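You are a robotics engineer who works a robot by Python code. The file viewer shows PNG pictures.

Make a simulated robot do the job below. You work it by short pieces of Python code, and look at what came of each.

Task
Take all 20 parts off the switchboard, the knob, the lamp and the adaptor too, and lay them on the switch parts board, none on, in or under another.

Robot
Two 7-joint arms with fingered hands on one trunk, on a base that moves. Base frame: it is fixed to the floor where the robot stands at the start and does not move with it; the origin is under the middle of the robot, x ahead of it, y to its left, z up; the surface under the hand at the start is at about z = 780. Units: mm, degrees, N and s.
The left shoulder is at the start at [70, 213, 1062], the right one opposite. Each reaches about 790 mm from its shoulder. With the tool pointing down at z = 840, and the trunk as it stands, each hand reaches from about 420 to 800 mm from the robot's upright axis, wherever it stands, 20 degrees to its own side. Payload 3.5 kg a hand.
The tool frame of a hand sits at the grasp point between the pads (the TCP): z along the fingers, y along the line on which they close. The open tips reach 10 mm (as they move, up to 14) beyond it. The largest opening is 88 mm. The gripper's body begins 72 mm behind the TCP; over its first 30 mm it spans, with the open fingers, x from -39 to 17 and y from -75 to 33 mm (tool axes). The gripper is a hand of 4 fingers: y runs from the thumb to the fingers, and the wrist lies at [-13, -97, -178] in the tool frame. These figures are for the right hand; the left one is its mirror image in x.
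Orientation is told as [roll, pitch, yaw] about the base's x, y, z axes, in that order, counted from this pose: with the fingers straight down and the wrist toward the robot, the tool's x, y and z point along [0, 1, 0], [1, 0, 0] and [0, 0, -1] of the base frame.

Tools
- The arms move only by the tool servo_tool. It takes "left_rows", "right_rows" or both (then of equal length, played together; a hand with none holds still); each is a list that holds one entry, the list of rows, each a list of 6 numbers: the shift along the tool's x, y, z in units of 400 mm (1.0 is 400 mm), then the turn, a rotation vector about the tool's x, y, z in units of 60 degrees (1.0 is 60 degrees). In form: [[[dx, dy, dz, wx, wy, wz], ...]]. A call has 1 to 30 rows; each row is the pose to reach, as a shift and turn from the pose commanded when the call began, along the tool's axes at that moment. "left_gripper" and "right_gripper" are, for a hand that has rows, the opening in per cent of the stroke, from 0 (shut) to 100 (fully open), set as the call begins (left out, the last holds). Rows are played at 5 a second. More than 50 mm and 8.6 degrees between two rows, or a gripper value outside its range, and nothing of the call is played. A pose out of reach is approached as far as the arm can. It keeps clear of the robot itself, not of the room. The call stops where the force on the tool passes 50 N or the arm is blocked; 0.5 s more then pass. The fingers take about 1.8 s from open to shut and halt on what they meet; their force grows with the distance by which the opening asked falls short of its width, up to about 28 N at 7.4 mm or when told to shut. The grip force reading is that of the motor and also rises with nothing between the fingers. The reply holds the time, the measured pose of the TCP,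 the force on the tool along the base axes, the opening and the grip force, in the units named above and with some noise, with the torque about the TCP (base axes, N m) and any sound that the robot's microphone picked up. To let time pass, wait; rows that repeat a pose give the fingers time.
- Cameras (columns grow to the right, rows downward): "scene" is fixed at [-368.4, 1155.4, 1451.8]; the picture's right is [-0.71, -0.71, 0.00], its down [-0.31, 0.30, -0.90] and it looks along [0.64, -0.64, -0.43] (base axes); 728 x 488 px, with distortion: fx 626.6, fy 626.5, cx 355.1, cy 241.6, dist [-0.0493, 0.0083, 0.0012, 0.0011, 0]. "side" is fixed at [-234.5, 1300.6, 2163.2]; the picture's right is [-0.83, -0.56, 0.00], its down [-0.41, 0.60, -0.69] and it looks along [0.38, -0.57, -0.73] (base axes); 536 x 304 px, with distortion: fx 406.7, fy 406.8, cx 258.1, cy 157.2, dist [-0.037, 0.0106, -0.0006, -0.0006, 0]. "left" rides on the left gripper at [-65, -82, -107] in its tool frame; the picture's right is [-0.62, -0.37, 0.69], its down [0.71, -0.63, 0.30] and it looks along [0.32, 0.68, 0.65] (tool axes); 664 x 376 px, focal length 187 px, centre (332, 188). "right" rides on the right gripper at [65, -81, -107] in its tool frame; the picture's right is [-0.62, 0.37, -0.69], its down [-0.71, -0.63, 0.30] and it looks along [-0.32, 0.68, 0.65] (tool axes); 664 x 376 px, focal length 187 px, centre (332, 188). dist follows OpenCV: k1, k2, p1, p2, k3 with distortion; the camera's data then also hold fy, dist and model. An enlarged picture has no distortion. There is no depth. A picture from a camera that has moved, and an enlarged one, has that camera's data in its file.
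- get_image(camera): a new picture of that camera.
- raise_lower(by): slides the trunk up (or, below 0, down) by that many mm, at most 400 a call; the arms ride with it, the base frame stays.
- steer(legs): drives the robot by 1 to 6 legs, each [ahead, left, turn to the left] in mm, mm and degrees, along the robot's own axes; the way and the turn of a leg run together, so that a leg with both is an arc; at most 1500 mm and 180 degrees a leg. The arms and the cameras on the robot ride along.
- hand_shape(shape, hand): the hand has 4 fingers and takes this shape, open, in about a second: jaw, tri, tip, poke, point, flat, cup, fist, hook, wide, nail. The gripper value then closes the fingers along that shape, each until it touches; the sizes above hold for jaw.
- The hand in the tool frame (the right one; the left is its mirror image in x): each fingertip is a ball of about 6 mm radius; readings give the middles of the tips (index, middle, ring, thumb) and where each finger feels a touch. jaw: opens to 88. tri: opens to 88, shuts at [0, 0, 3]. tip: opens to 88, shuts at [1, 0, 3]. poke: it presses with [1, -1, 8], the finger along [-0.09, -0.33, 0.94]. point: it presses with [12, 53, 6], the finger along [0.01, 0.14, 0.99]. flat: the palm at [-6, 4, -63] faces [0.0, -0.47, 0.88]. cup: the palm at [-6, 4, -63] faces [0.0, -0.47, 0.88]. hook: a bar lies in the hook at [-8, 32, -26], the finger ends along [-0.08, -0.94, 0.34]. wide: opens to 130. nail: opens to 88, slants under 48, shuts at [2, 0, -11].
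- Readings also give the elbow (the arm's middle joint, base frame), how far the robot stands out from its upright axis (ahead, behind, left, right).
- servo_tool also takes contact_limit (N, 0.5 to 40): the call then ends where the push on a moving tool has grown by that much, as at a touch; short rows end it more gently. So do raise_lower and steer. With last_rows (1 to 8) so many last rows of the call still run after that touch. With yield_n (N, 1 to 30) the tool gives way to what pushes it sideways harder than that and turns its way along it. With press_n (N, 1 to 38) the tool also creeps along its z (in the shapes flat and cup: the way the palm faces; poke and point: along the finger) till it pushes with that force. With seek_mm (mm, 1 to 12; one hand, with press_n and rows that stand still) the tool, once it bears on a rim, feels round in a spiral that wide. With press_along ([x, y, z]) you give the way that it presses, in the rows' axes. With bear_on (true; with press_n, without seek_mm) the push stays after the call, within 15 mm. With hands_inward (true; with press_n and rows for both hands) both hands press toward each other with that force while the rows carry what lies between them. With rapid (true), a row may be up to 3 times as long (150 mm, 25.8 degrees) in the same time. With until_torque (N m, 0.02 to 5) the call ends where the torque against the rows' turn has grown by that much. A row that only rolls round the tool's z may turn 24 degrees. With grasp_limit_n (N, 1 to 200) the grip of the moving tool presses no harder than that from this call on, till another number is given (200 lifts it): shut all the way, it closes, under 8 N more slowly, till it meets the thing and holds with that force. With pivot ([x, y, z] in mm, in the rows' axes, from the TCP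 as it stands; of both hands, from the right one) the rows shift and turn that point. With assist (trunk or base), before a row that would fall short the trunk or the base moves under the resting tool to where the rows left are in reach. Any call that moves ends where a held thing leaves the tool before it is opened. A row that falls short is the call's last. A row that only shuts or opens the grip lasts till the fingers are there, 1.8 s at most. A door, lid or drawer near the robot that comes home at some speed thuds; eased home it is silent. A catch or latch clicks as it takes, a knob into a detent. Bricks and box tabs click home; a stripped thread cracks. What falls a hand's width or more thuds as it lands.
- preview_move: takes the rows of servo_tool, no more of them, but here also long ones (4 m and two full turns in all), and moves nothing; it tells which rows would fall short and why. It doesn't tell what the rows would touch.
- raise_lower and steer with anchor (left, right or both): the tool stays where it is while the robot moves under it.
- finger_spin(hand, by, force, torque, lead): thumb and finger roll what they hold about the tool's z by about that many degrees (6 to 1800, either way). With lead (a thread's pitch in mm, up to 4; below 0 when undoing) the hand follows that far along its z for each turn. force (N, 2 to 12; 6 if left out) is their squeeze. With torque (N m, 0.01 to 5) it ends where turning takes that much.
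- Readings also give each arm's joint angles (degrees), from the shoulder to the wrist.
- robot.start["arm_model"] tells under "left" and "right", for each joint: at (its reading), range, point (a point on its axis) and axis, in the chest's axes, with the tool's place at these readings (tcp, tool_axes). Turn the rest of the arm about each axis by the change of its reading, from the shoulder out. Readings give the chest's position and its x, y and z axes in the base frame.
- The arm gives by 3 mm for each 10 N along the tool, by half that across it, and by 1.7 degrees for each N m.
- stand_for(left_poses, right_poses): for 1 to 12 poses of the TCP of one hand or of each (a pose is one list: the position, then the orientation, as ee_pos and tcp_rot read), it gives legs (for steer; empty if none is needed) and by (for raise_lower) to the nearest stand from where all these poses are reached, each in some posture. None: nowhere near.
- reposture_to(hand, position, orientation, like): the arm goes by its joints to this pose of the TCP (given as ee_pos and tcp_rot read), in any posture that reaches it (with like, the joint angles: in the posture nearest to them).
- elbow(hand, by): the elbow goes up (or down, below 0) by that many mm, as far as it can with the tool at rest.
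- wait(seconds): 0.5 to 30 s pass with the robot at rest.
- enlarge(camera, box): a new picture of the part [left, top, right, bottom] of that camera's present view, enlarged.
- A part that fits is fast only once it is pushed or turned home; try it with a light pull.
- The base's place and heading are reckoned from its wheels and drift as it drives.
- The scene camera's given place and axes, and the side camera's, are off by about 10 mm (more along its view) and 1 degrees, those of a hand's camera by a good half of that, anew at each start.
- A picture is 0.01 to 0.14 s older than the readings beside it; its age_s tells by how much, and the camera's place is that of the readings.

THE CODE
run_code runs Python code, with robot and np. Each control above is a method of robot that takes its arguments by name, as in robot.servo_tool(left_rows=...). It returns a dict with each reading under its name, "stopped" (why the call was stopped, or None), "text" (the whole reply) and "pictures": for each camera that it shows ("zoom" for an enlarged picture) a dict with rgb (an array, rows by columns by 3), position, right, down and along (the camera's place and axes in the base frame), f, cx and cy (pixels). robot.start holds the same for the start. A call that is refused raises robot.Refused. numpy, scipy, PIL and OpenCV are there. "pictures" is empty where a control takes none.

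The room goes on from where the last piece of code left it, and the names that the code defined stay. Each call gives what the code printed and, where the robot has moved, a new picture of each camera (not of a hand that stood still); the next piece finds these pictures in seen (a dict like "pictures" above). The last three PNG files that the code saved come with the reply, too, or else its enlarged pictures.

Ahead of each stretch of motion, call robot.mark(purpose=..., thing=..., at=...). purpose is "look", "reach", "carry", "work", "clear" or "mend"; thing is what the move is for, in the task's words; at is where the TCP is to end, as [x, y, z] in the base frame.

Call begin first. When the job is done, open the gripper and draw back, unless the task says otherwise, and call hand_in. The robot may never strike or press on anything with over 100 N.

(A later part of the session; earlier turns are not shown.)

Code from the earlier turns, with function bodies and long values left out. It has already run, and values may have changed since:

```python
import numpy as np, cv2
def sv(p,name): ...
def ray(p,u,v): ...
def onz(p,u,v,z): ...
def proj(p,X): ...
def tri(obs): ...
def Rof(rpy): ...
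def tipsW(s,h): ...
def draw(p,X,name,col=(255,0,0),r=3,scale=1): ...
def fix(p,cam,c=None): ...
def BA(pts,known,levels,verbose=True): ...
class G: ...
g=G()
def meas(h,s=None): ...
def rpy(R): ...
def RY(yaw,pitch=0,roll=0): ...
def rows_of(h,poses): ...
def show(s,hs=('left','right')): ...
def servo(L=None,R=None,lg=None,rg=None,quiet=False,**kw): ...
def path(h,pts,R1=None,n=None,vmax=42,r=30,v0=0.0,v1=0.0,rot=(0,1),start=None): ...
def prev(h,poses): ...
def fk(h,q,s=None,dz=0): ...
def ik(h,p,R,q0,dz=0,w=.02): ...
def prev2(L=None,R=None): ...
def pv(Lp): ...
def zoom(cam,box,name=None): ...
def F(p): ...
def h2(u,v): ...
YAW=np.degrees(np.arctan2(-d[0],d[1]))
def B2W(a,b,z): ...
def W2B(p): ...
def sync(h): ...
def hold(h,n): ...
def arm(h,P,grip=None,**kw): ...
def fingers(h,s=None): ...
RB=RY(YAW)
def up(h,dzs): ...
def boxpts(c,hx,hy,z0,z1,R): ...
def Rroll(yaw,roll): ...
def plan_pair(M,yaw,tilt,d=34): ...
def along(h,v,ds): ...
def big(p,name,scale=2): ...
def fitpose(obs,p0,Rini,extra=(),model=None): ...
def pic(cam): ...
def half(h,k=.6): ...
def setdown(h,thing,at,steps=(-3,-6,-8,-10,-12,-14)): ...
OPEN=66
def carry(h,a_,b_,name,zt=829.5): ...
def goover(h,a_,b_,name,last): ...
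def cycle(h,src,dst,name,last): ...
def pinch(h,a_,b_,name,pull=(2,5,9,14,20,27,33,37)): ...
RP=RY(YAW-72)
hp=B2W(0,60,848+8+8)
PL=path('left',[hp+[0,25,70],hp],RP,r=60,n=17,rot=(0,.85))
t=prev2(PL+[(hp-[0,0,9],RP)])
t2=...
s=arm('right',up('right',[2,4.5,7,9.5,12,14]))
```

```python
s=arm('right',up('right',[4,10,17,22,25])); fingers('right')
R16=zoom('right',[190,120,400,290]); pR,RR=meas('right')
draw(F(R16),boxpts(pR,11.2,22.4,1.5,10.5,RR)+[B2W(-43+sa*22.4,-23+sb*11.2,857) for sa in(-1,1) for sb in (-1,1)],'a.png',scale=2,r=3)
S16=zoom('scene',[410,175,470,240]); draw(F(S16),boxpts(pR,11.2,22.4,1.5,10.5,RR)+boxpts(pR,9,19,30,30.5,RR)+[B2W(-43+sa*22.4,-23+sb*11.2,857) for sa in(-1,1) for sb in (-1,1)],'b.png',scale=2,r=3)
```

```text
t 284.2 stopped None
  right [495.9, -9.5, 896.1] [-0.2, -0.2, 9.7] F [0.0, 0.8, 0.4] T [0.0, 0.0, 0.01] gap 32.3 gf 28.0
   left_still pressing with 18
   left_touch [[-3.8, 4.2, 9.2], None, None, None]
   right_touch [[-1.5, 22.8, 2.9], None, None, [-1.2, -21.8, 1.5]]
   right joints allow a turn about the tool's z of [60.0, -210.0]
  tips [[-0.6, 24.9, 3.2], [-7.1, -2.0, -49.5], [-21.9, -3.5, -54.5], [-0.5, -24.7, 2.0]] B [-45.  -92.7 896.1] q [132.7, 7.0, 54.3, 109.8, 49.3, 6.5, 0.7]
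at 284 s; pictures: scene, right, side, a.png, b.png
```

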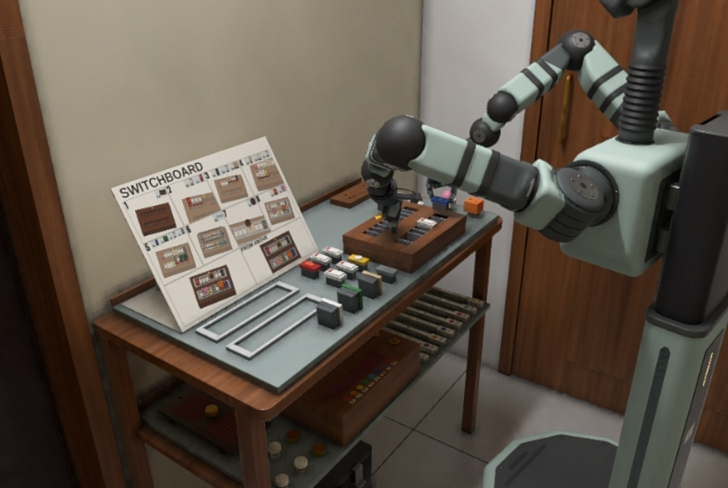

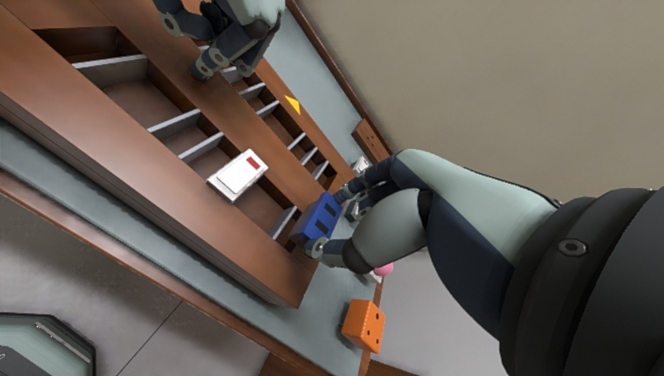

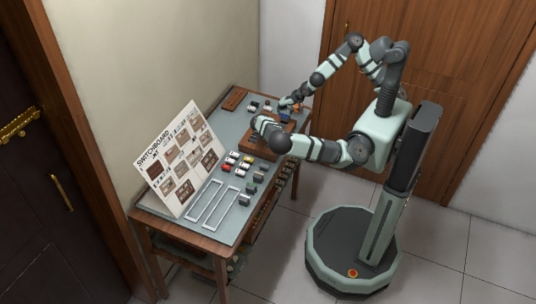

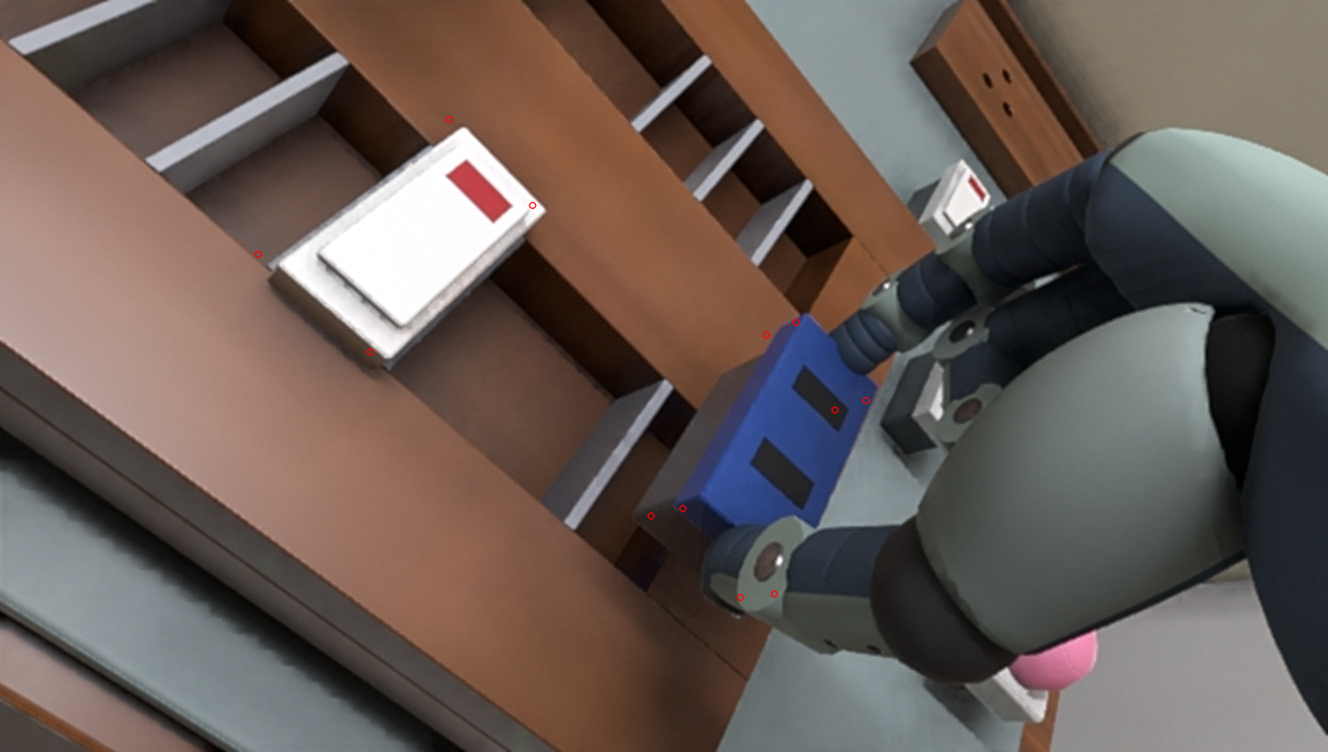

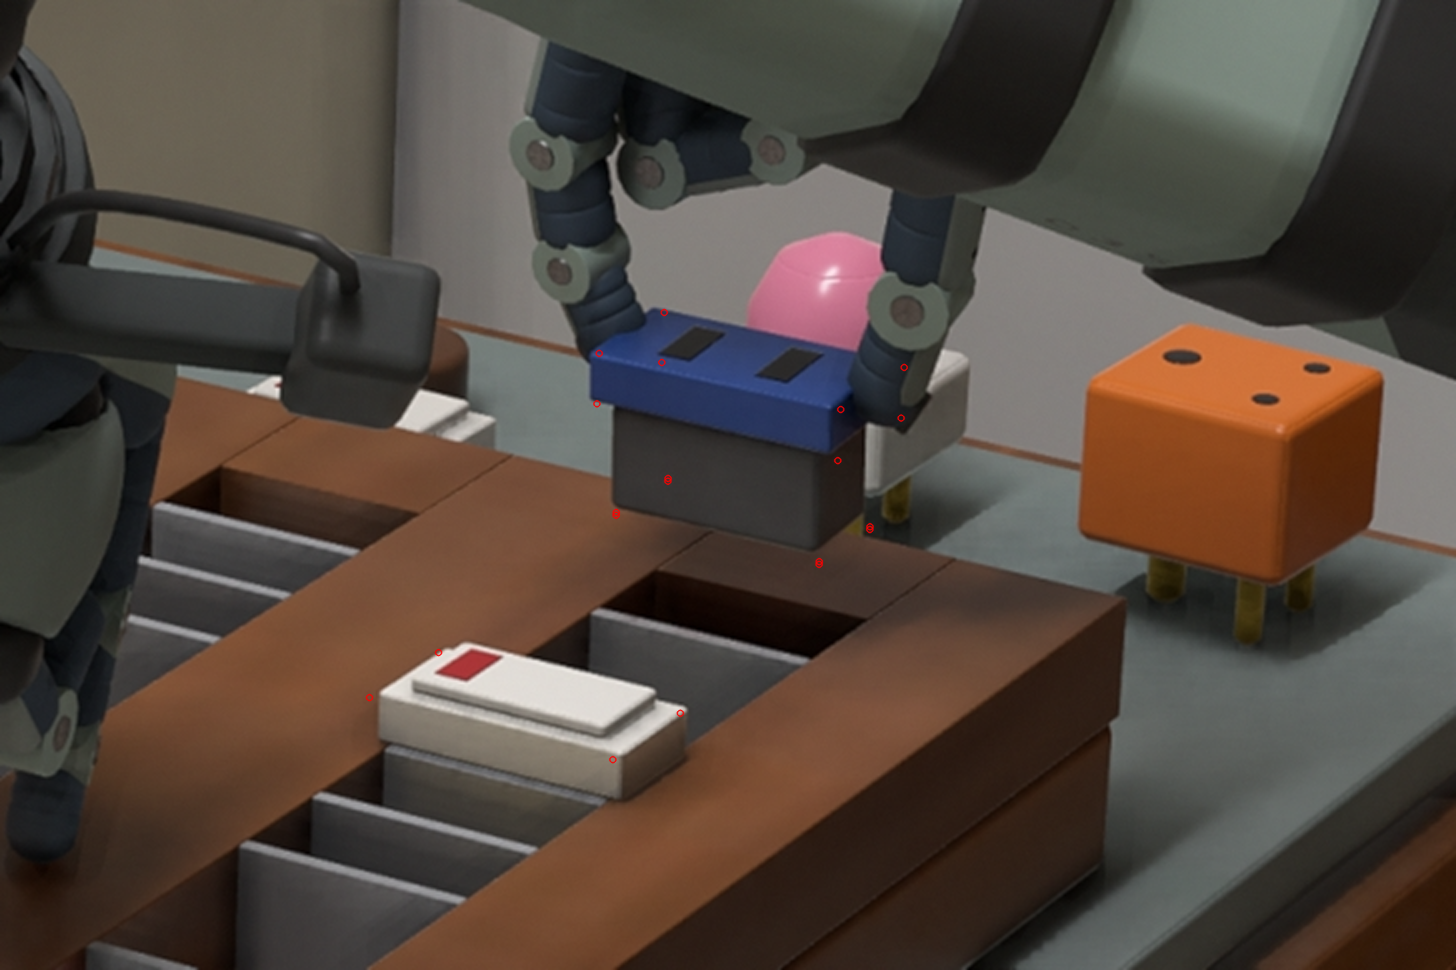

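```python
c4=np.array([W2B(onz(F(R16),*h2(*uv),857)) for uv in [(465,126),(546,210),(387,363),(276,266)]]); print(c4.round(1),c4.mean(0).round(1))
c5=np.array([W2B(onz(F(S16),*h2(*uv),857)) for uv in [(379,692),(621,756),(687,707)]]); print(c5.round(1))
last=(-42.7,-25.8)
ok=carry('right',10,-188,'the blue module'); print(ok)
if ok: ok=goover('right',*last,'the last white switch module','the blue module'); print(ok)
show(g.s,['left'])
R17=zoom('right',[190,120,400,290]); draw(F(R17),[B2W(last[0]+sa*22.4,last[1]+sb*11.2,857) for sa in(-1,1) for sb in (-1,1)],'a.png',scale=2,r=3)
```

```text
[[-18.9 -14.6 857. ]
 [-19.  -36.8 857. ]
 [-65.  -37.5 857. ]
 [-64.9 -14.8 857. ]] [-41.9 -25.9 857. ]
[[-20.9 -14.5 857. ]
 [-65.9 -13.7 857. ]
 [-65.2 -36.9 857. ]]
  carried [12.3, -187.4, 835.8] None None gap 32.3
  set down the blue module touch stopped in row 5 ( [11.5, -190.0, 827.6] F [-0.2, -0.8, 0.2] None
True
over the last white switch module [-43.9, -22.8, 877.5] [0.2, 0.1, 9.8] None None q [128.7, -5.1, 58.1, 101.8, 52.3, 5.6, 7.0]
True
t 292.9 stopped None
  left [516.2, 147.0, 853.7] [0.3, -0.7, -62.3] F [-2.0, 1.8, 20.5] T [0.05, 0.17, 0.01] gap 0.1 gf 0.1
   left_still pressing with 18
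   left_touch [[-5.8, -6.7, 6.3], None, None, None]
   right joints allow a turn about the tool's z of [30.0, -170.0]
at 293 s; pictures: scene, right, left, side, a.png
```

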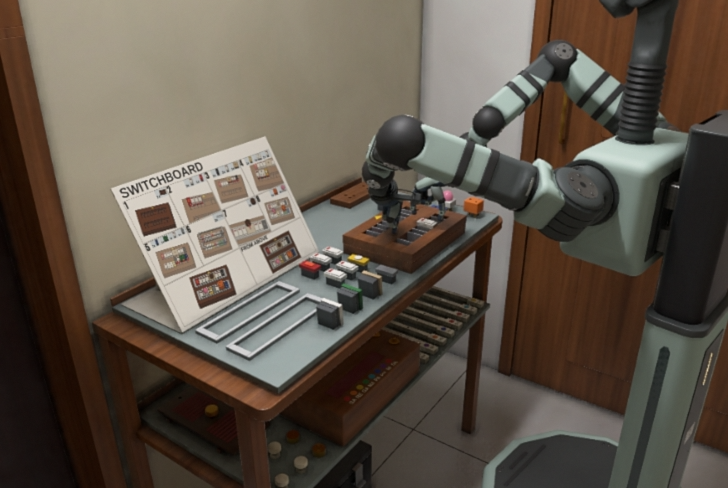

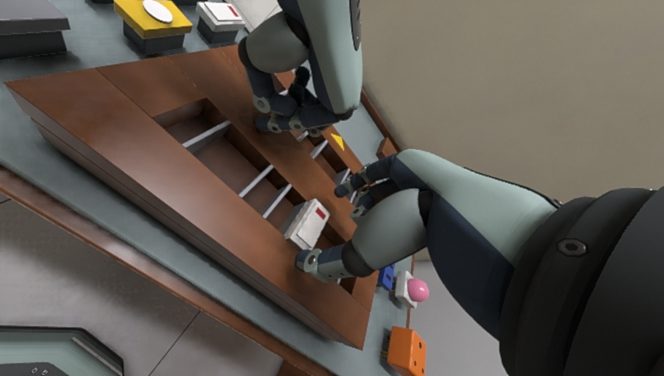

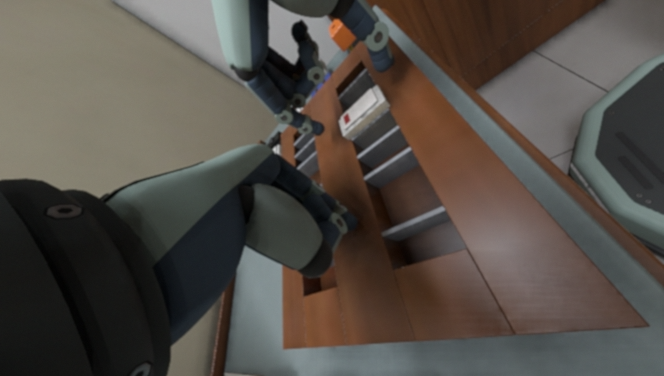

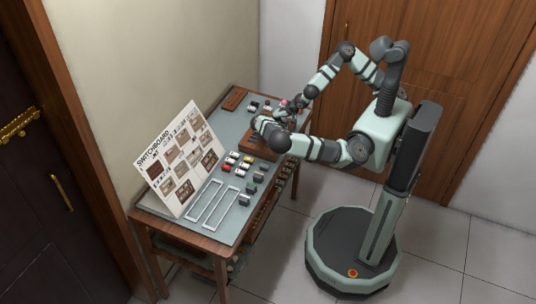

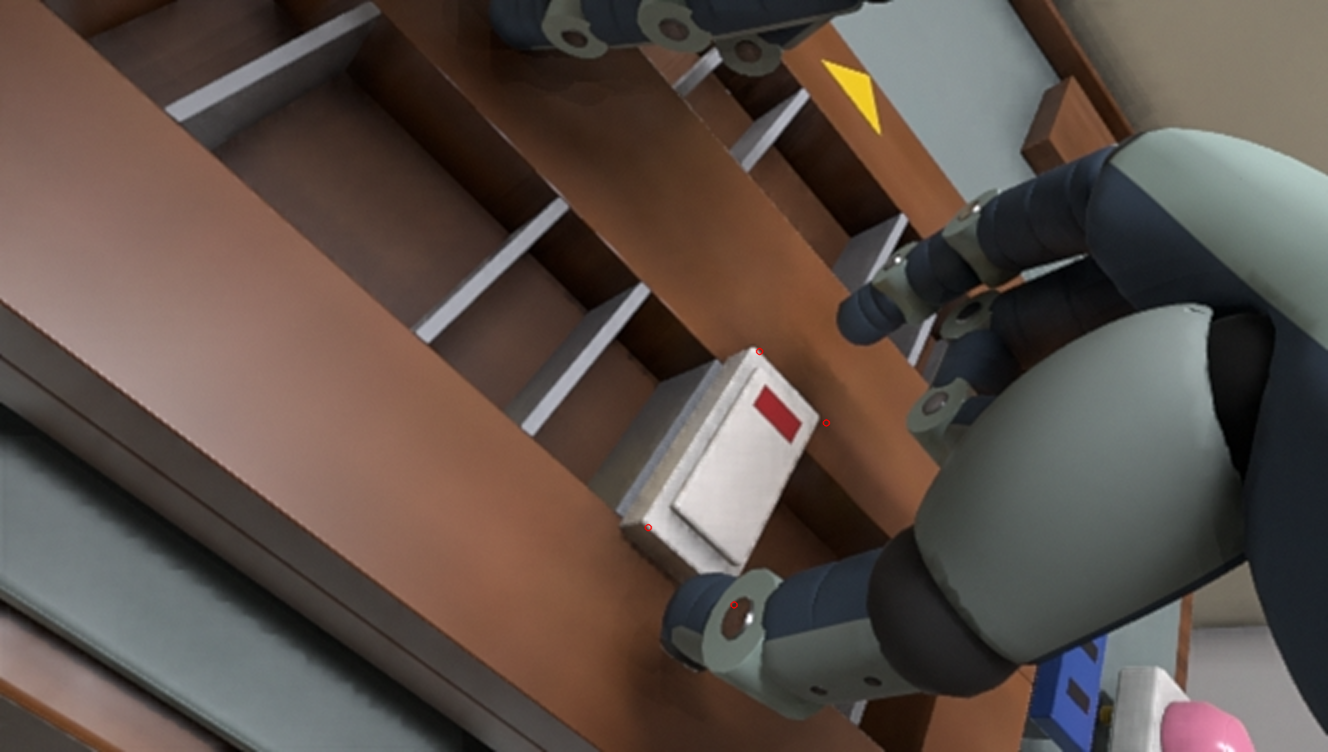

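```python
ok=pinch('right',-42.7,-24.8,'the last white switch module'); print(ok)
if ok: ok=carry('right',-64,-188,'the last white switch module'); print(ok)
show(g.s,['left','right'])
zoom('right',[140,60,440,360],'a.png')
```

```text
the last white switch module down [-43.7, -23.6, 857.1] stopped in row 8 ( gap 55.9 None
  shut gap 34.3 gf 28.0 touch [[-0.1, 22.0, 2.7], None, None, [-0.8, -22.1, 3.6]] F [0.12, -0.09, 1.17]
  pulled None pop gap 32.6 gf 28.3 touch [[-1.3, 22.2, 3.2], None, None, [0.3, -23.0, 3.3]] F [-0.2, 0.1, 0.5]
True
  carried [-64.7, -189.6, 837.9] None None gap 32.2
  set down the last white switch module touch stopped in row 5 ( [-63.9, -188.8, 828.7] F [0.1, -0.1, 0.3] None
True
t 303.2 stopped stopped in row 5 (right hand): the force on the tool changed by as much as was asked; the commanded pose now lies on the row's line, as far along as the tool got
  left [516.5, 145.4, 854.0] [0.4, -0.7, -62.4] F [3.8, -4.2, 13.2] T [0.01, 0.11, 0.0] gap 0.1 gf 0.0
  right [493.3, -107.4, 828.7] [0.0, 0.0, 9.6] F [0.1, -0.1, 0.3] T [-0.03, 0.01, -0.04] gap 32.2 gf 27.7
   left_still pressing with 18
   left_touch [[-6.8, -7.1, 6.5], None, None, None]
   right_touch [[-1.1, 22.6, 3.1], None, None, [-1.6, -23.0, 3.1]]
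   right joints allow a turn about the tool's z of [110.0, -200.0]
   stopped in row 5 (right hand) the force on the tool changed by as much as was asked; the commanded pose now lies on the row's line, as far along as the tool got
at 303 s; pictures: scene, right, side, a.png
```

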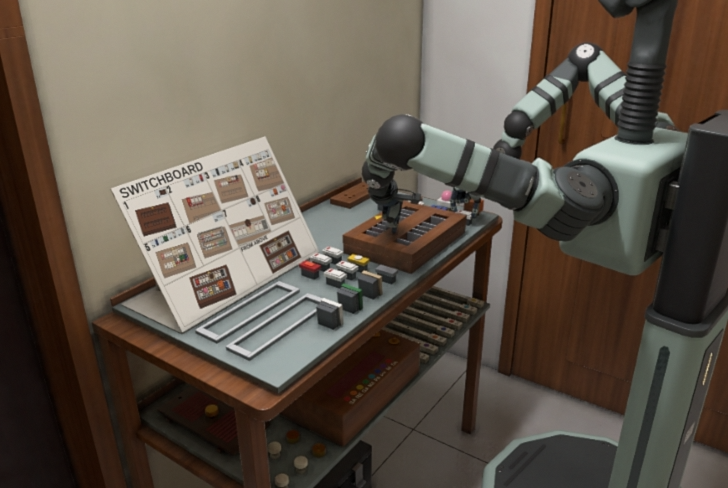

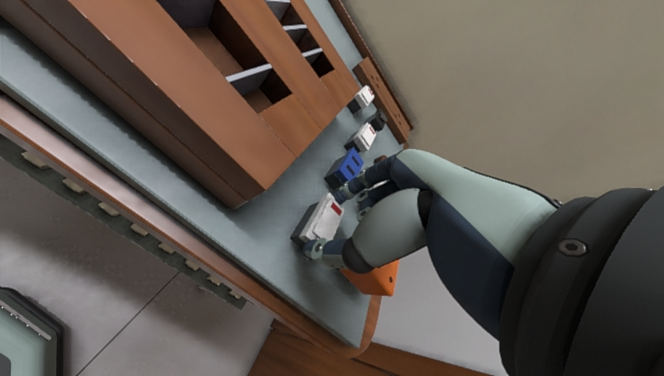

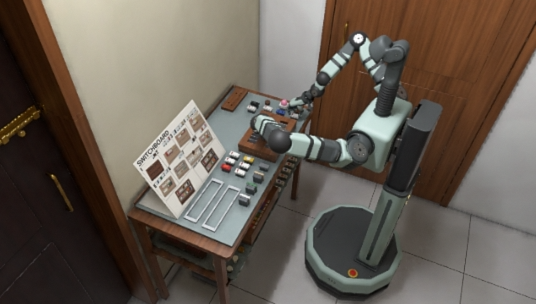

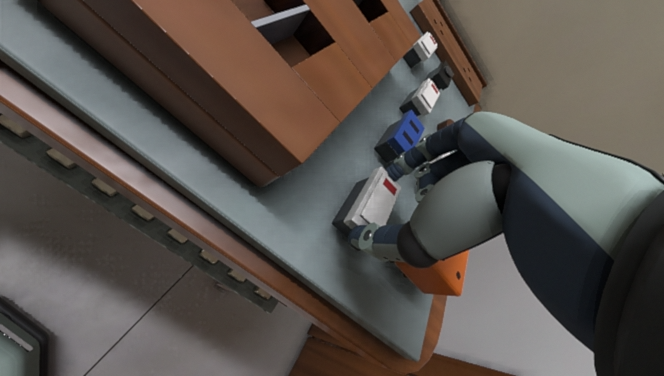

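```python
sync('left')
pl=g.cmd['left'][0]; pr=g.cmd['right'][0]
PL=path('left',[pl+[0,0,90],np.array([470,360,1060.])],RY(-10),r=55,n=15,rot=(.15,1))
PR=path('right',[pr+[0,0,100],np.array([520,-130,1030.])],RB,r=50,n=15)
t=prev2(PL,PR); print(t.split('\n')[0])
if t.startswith('every'):
    robot.mark(purpose='clear',thing='the last white switch module and the switchboard',at=[520,-130,1030])
    s=arm('right',hold('right',1),OPEN,quiet=True)
    s=servo(L=PL[:6],R=PR[:6]) if False else servo(L=PL,R=PR)
    g.s=robot.hand_shape(shape='jaw',hand='left')
    g.s=robot.hand_shape(shape='jaw',hand='right'); show(g.s)
S18=zoom('scene',[185,175,505,365]); big(S18,'a.png')
L18=zoom('left',[290,90,664,376]); big(L18,'b.png')
R18=zoom('right',[60,60,380,340]); big(R18,'c.png')
```

```text
every row is in reach
t 309.9 stopped None
  left [469.7, 363.1, 1052.4] [0.2, 0.7, -9.7] F [0.4, -0.7, -0.5] T [0.01, 0.0, -0.03] gap 0.1 gf 0.0
  right [518.2, -127.6, 1029.5] [-0.1, 0.0, 9.6] F [0.0, -0.2, 0.6] T [-0.01, 0.02, -0.02] gap 57.0 gf 0.1
   left joints allow a turn about the tool's z of [130.0, -160.0]
   right joints allow a turn about the tool's z of [80.0, -150.0]
t 311.8 stopped None
  left [469.6, 363.4, 1052.3] [0.2, 0.7, -9.7] F [0.9, -0.1, -0.6] T [-0.02, 0.0, -0.01] gap 82.7 gf 0.0
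  right [518.4, -127.5, 1029.5] [0.0, 0.0, 9.6] F [1.2, 0.0, -0.4] T [0.01, 0.01, 0.0] gap 75.5 gf 0.0
at 315 s; pictures: scene, right, left, side, a.png, b.png, c.png
```

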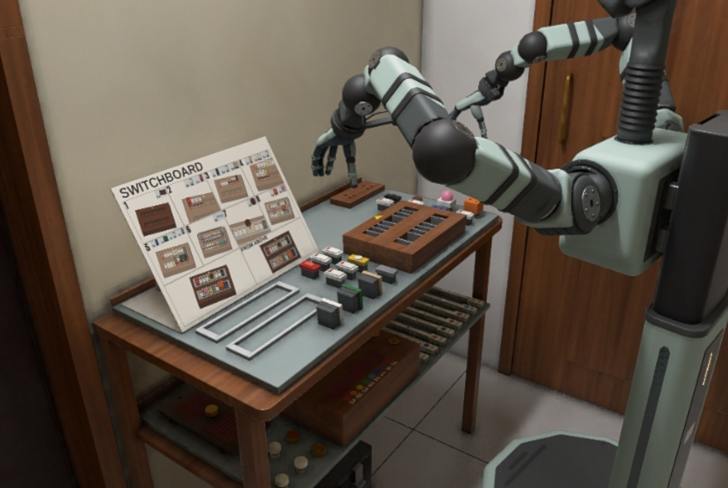

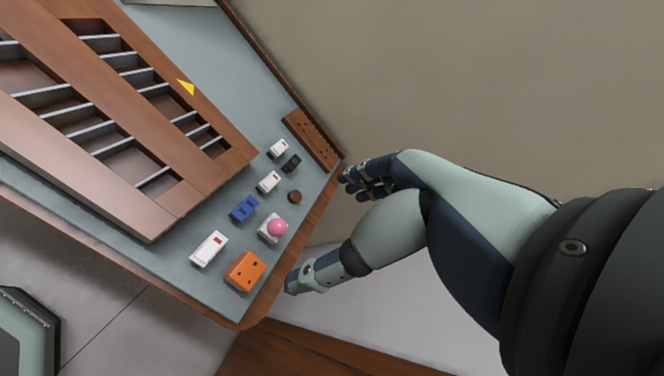

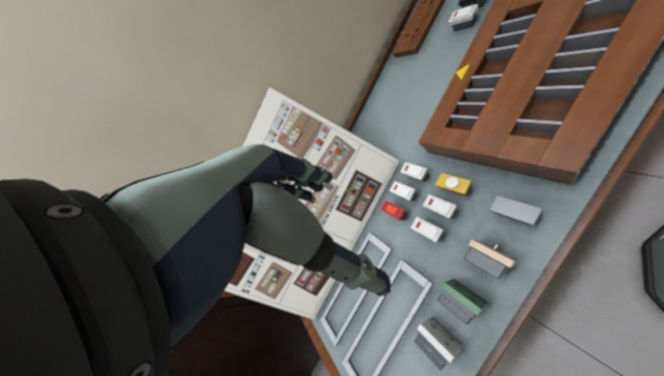

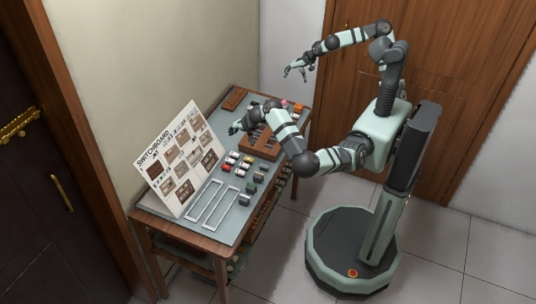

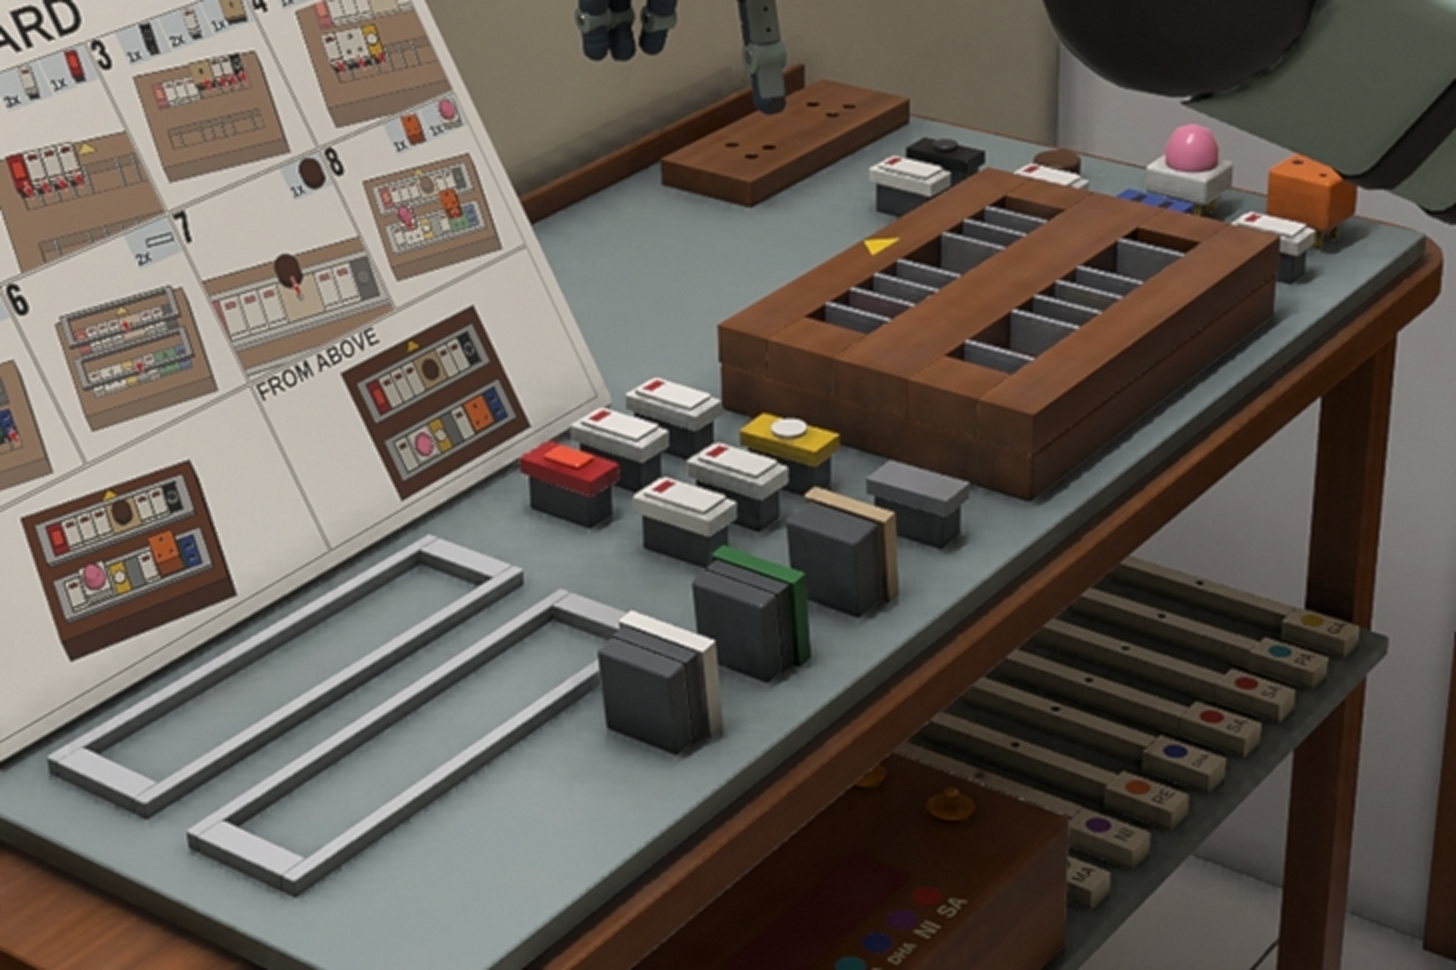

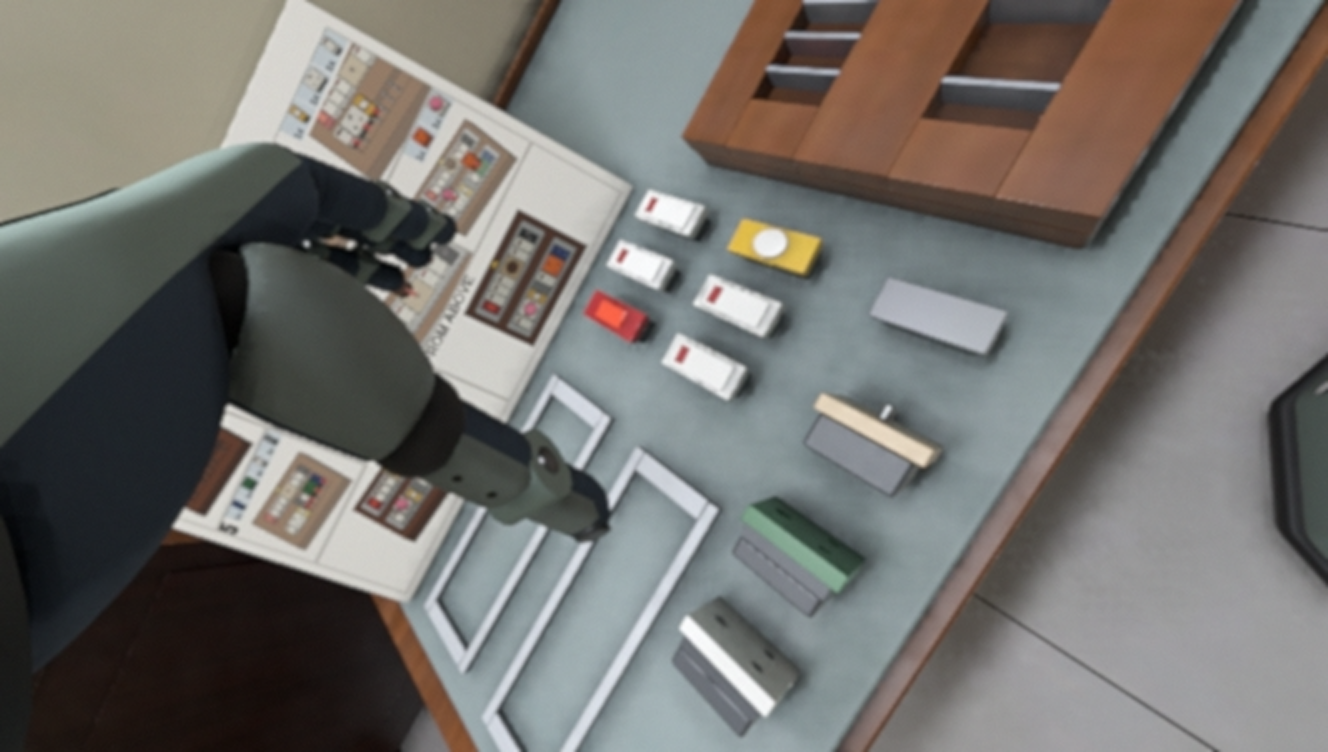

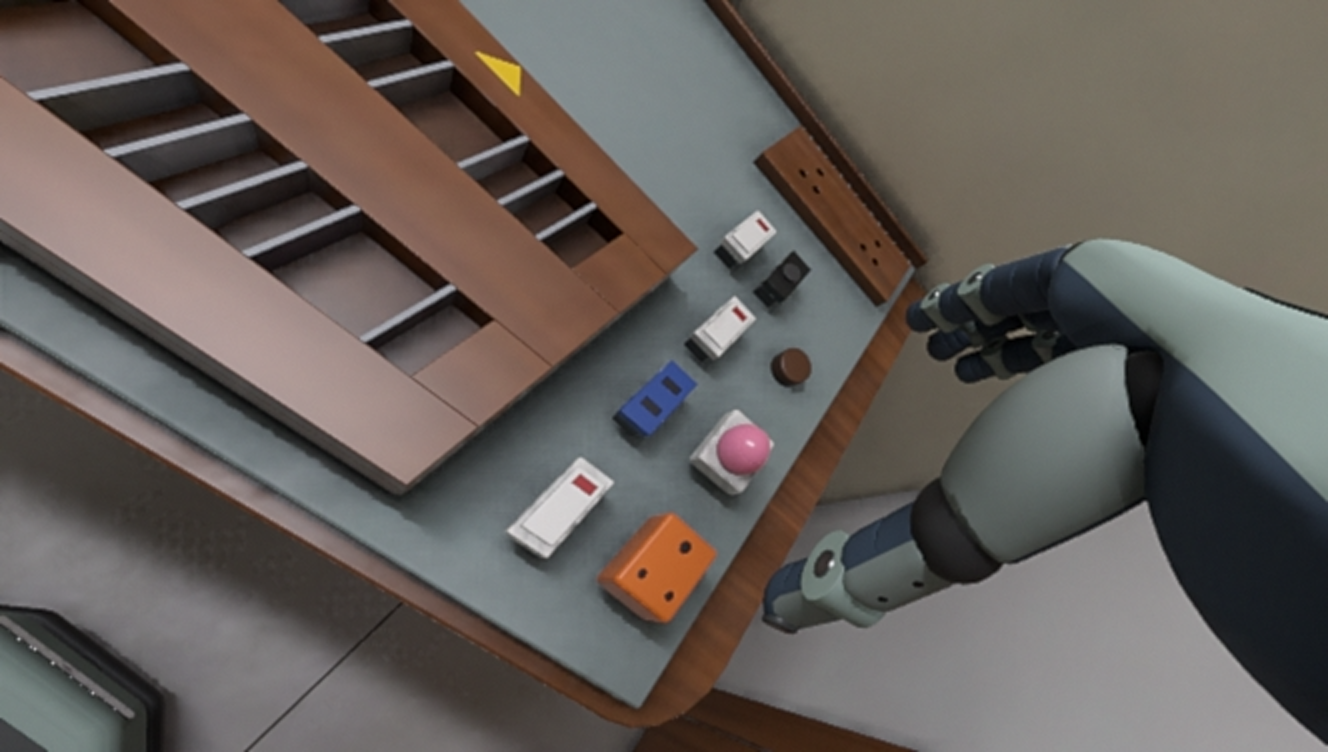

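Request:
hand_in()

```text
Handed in.
```

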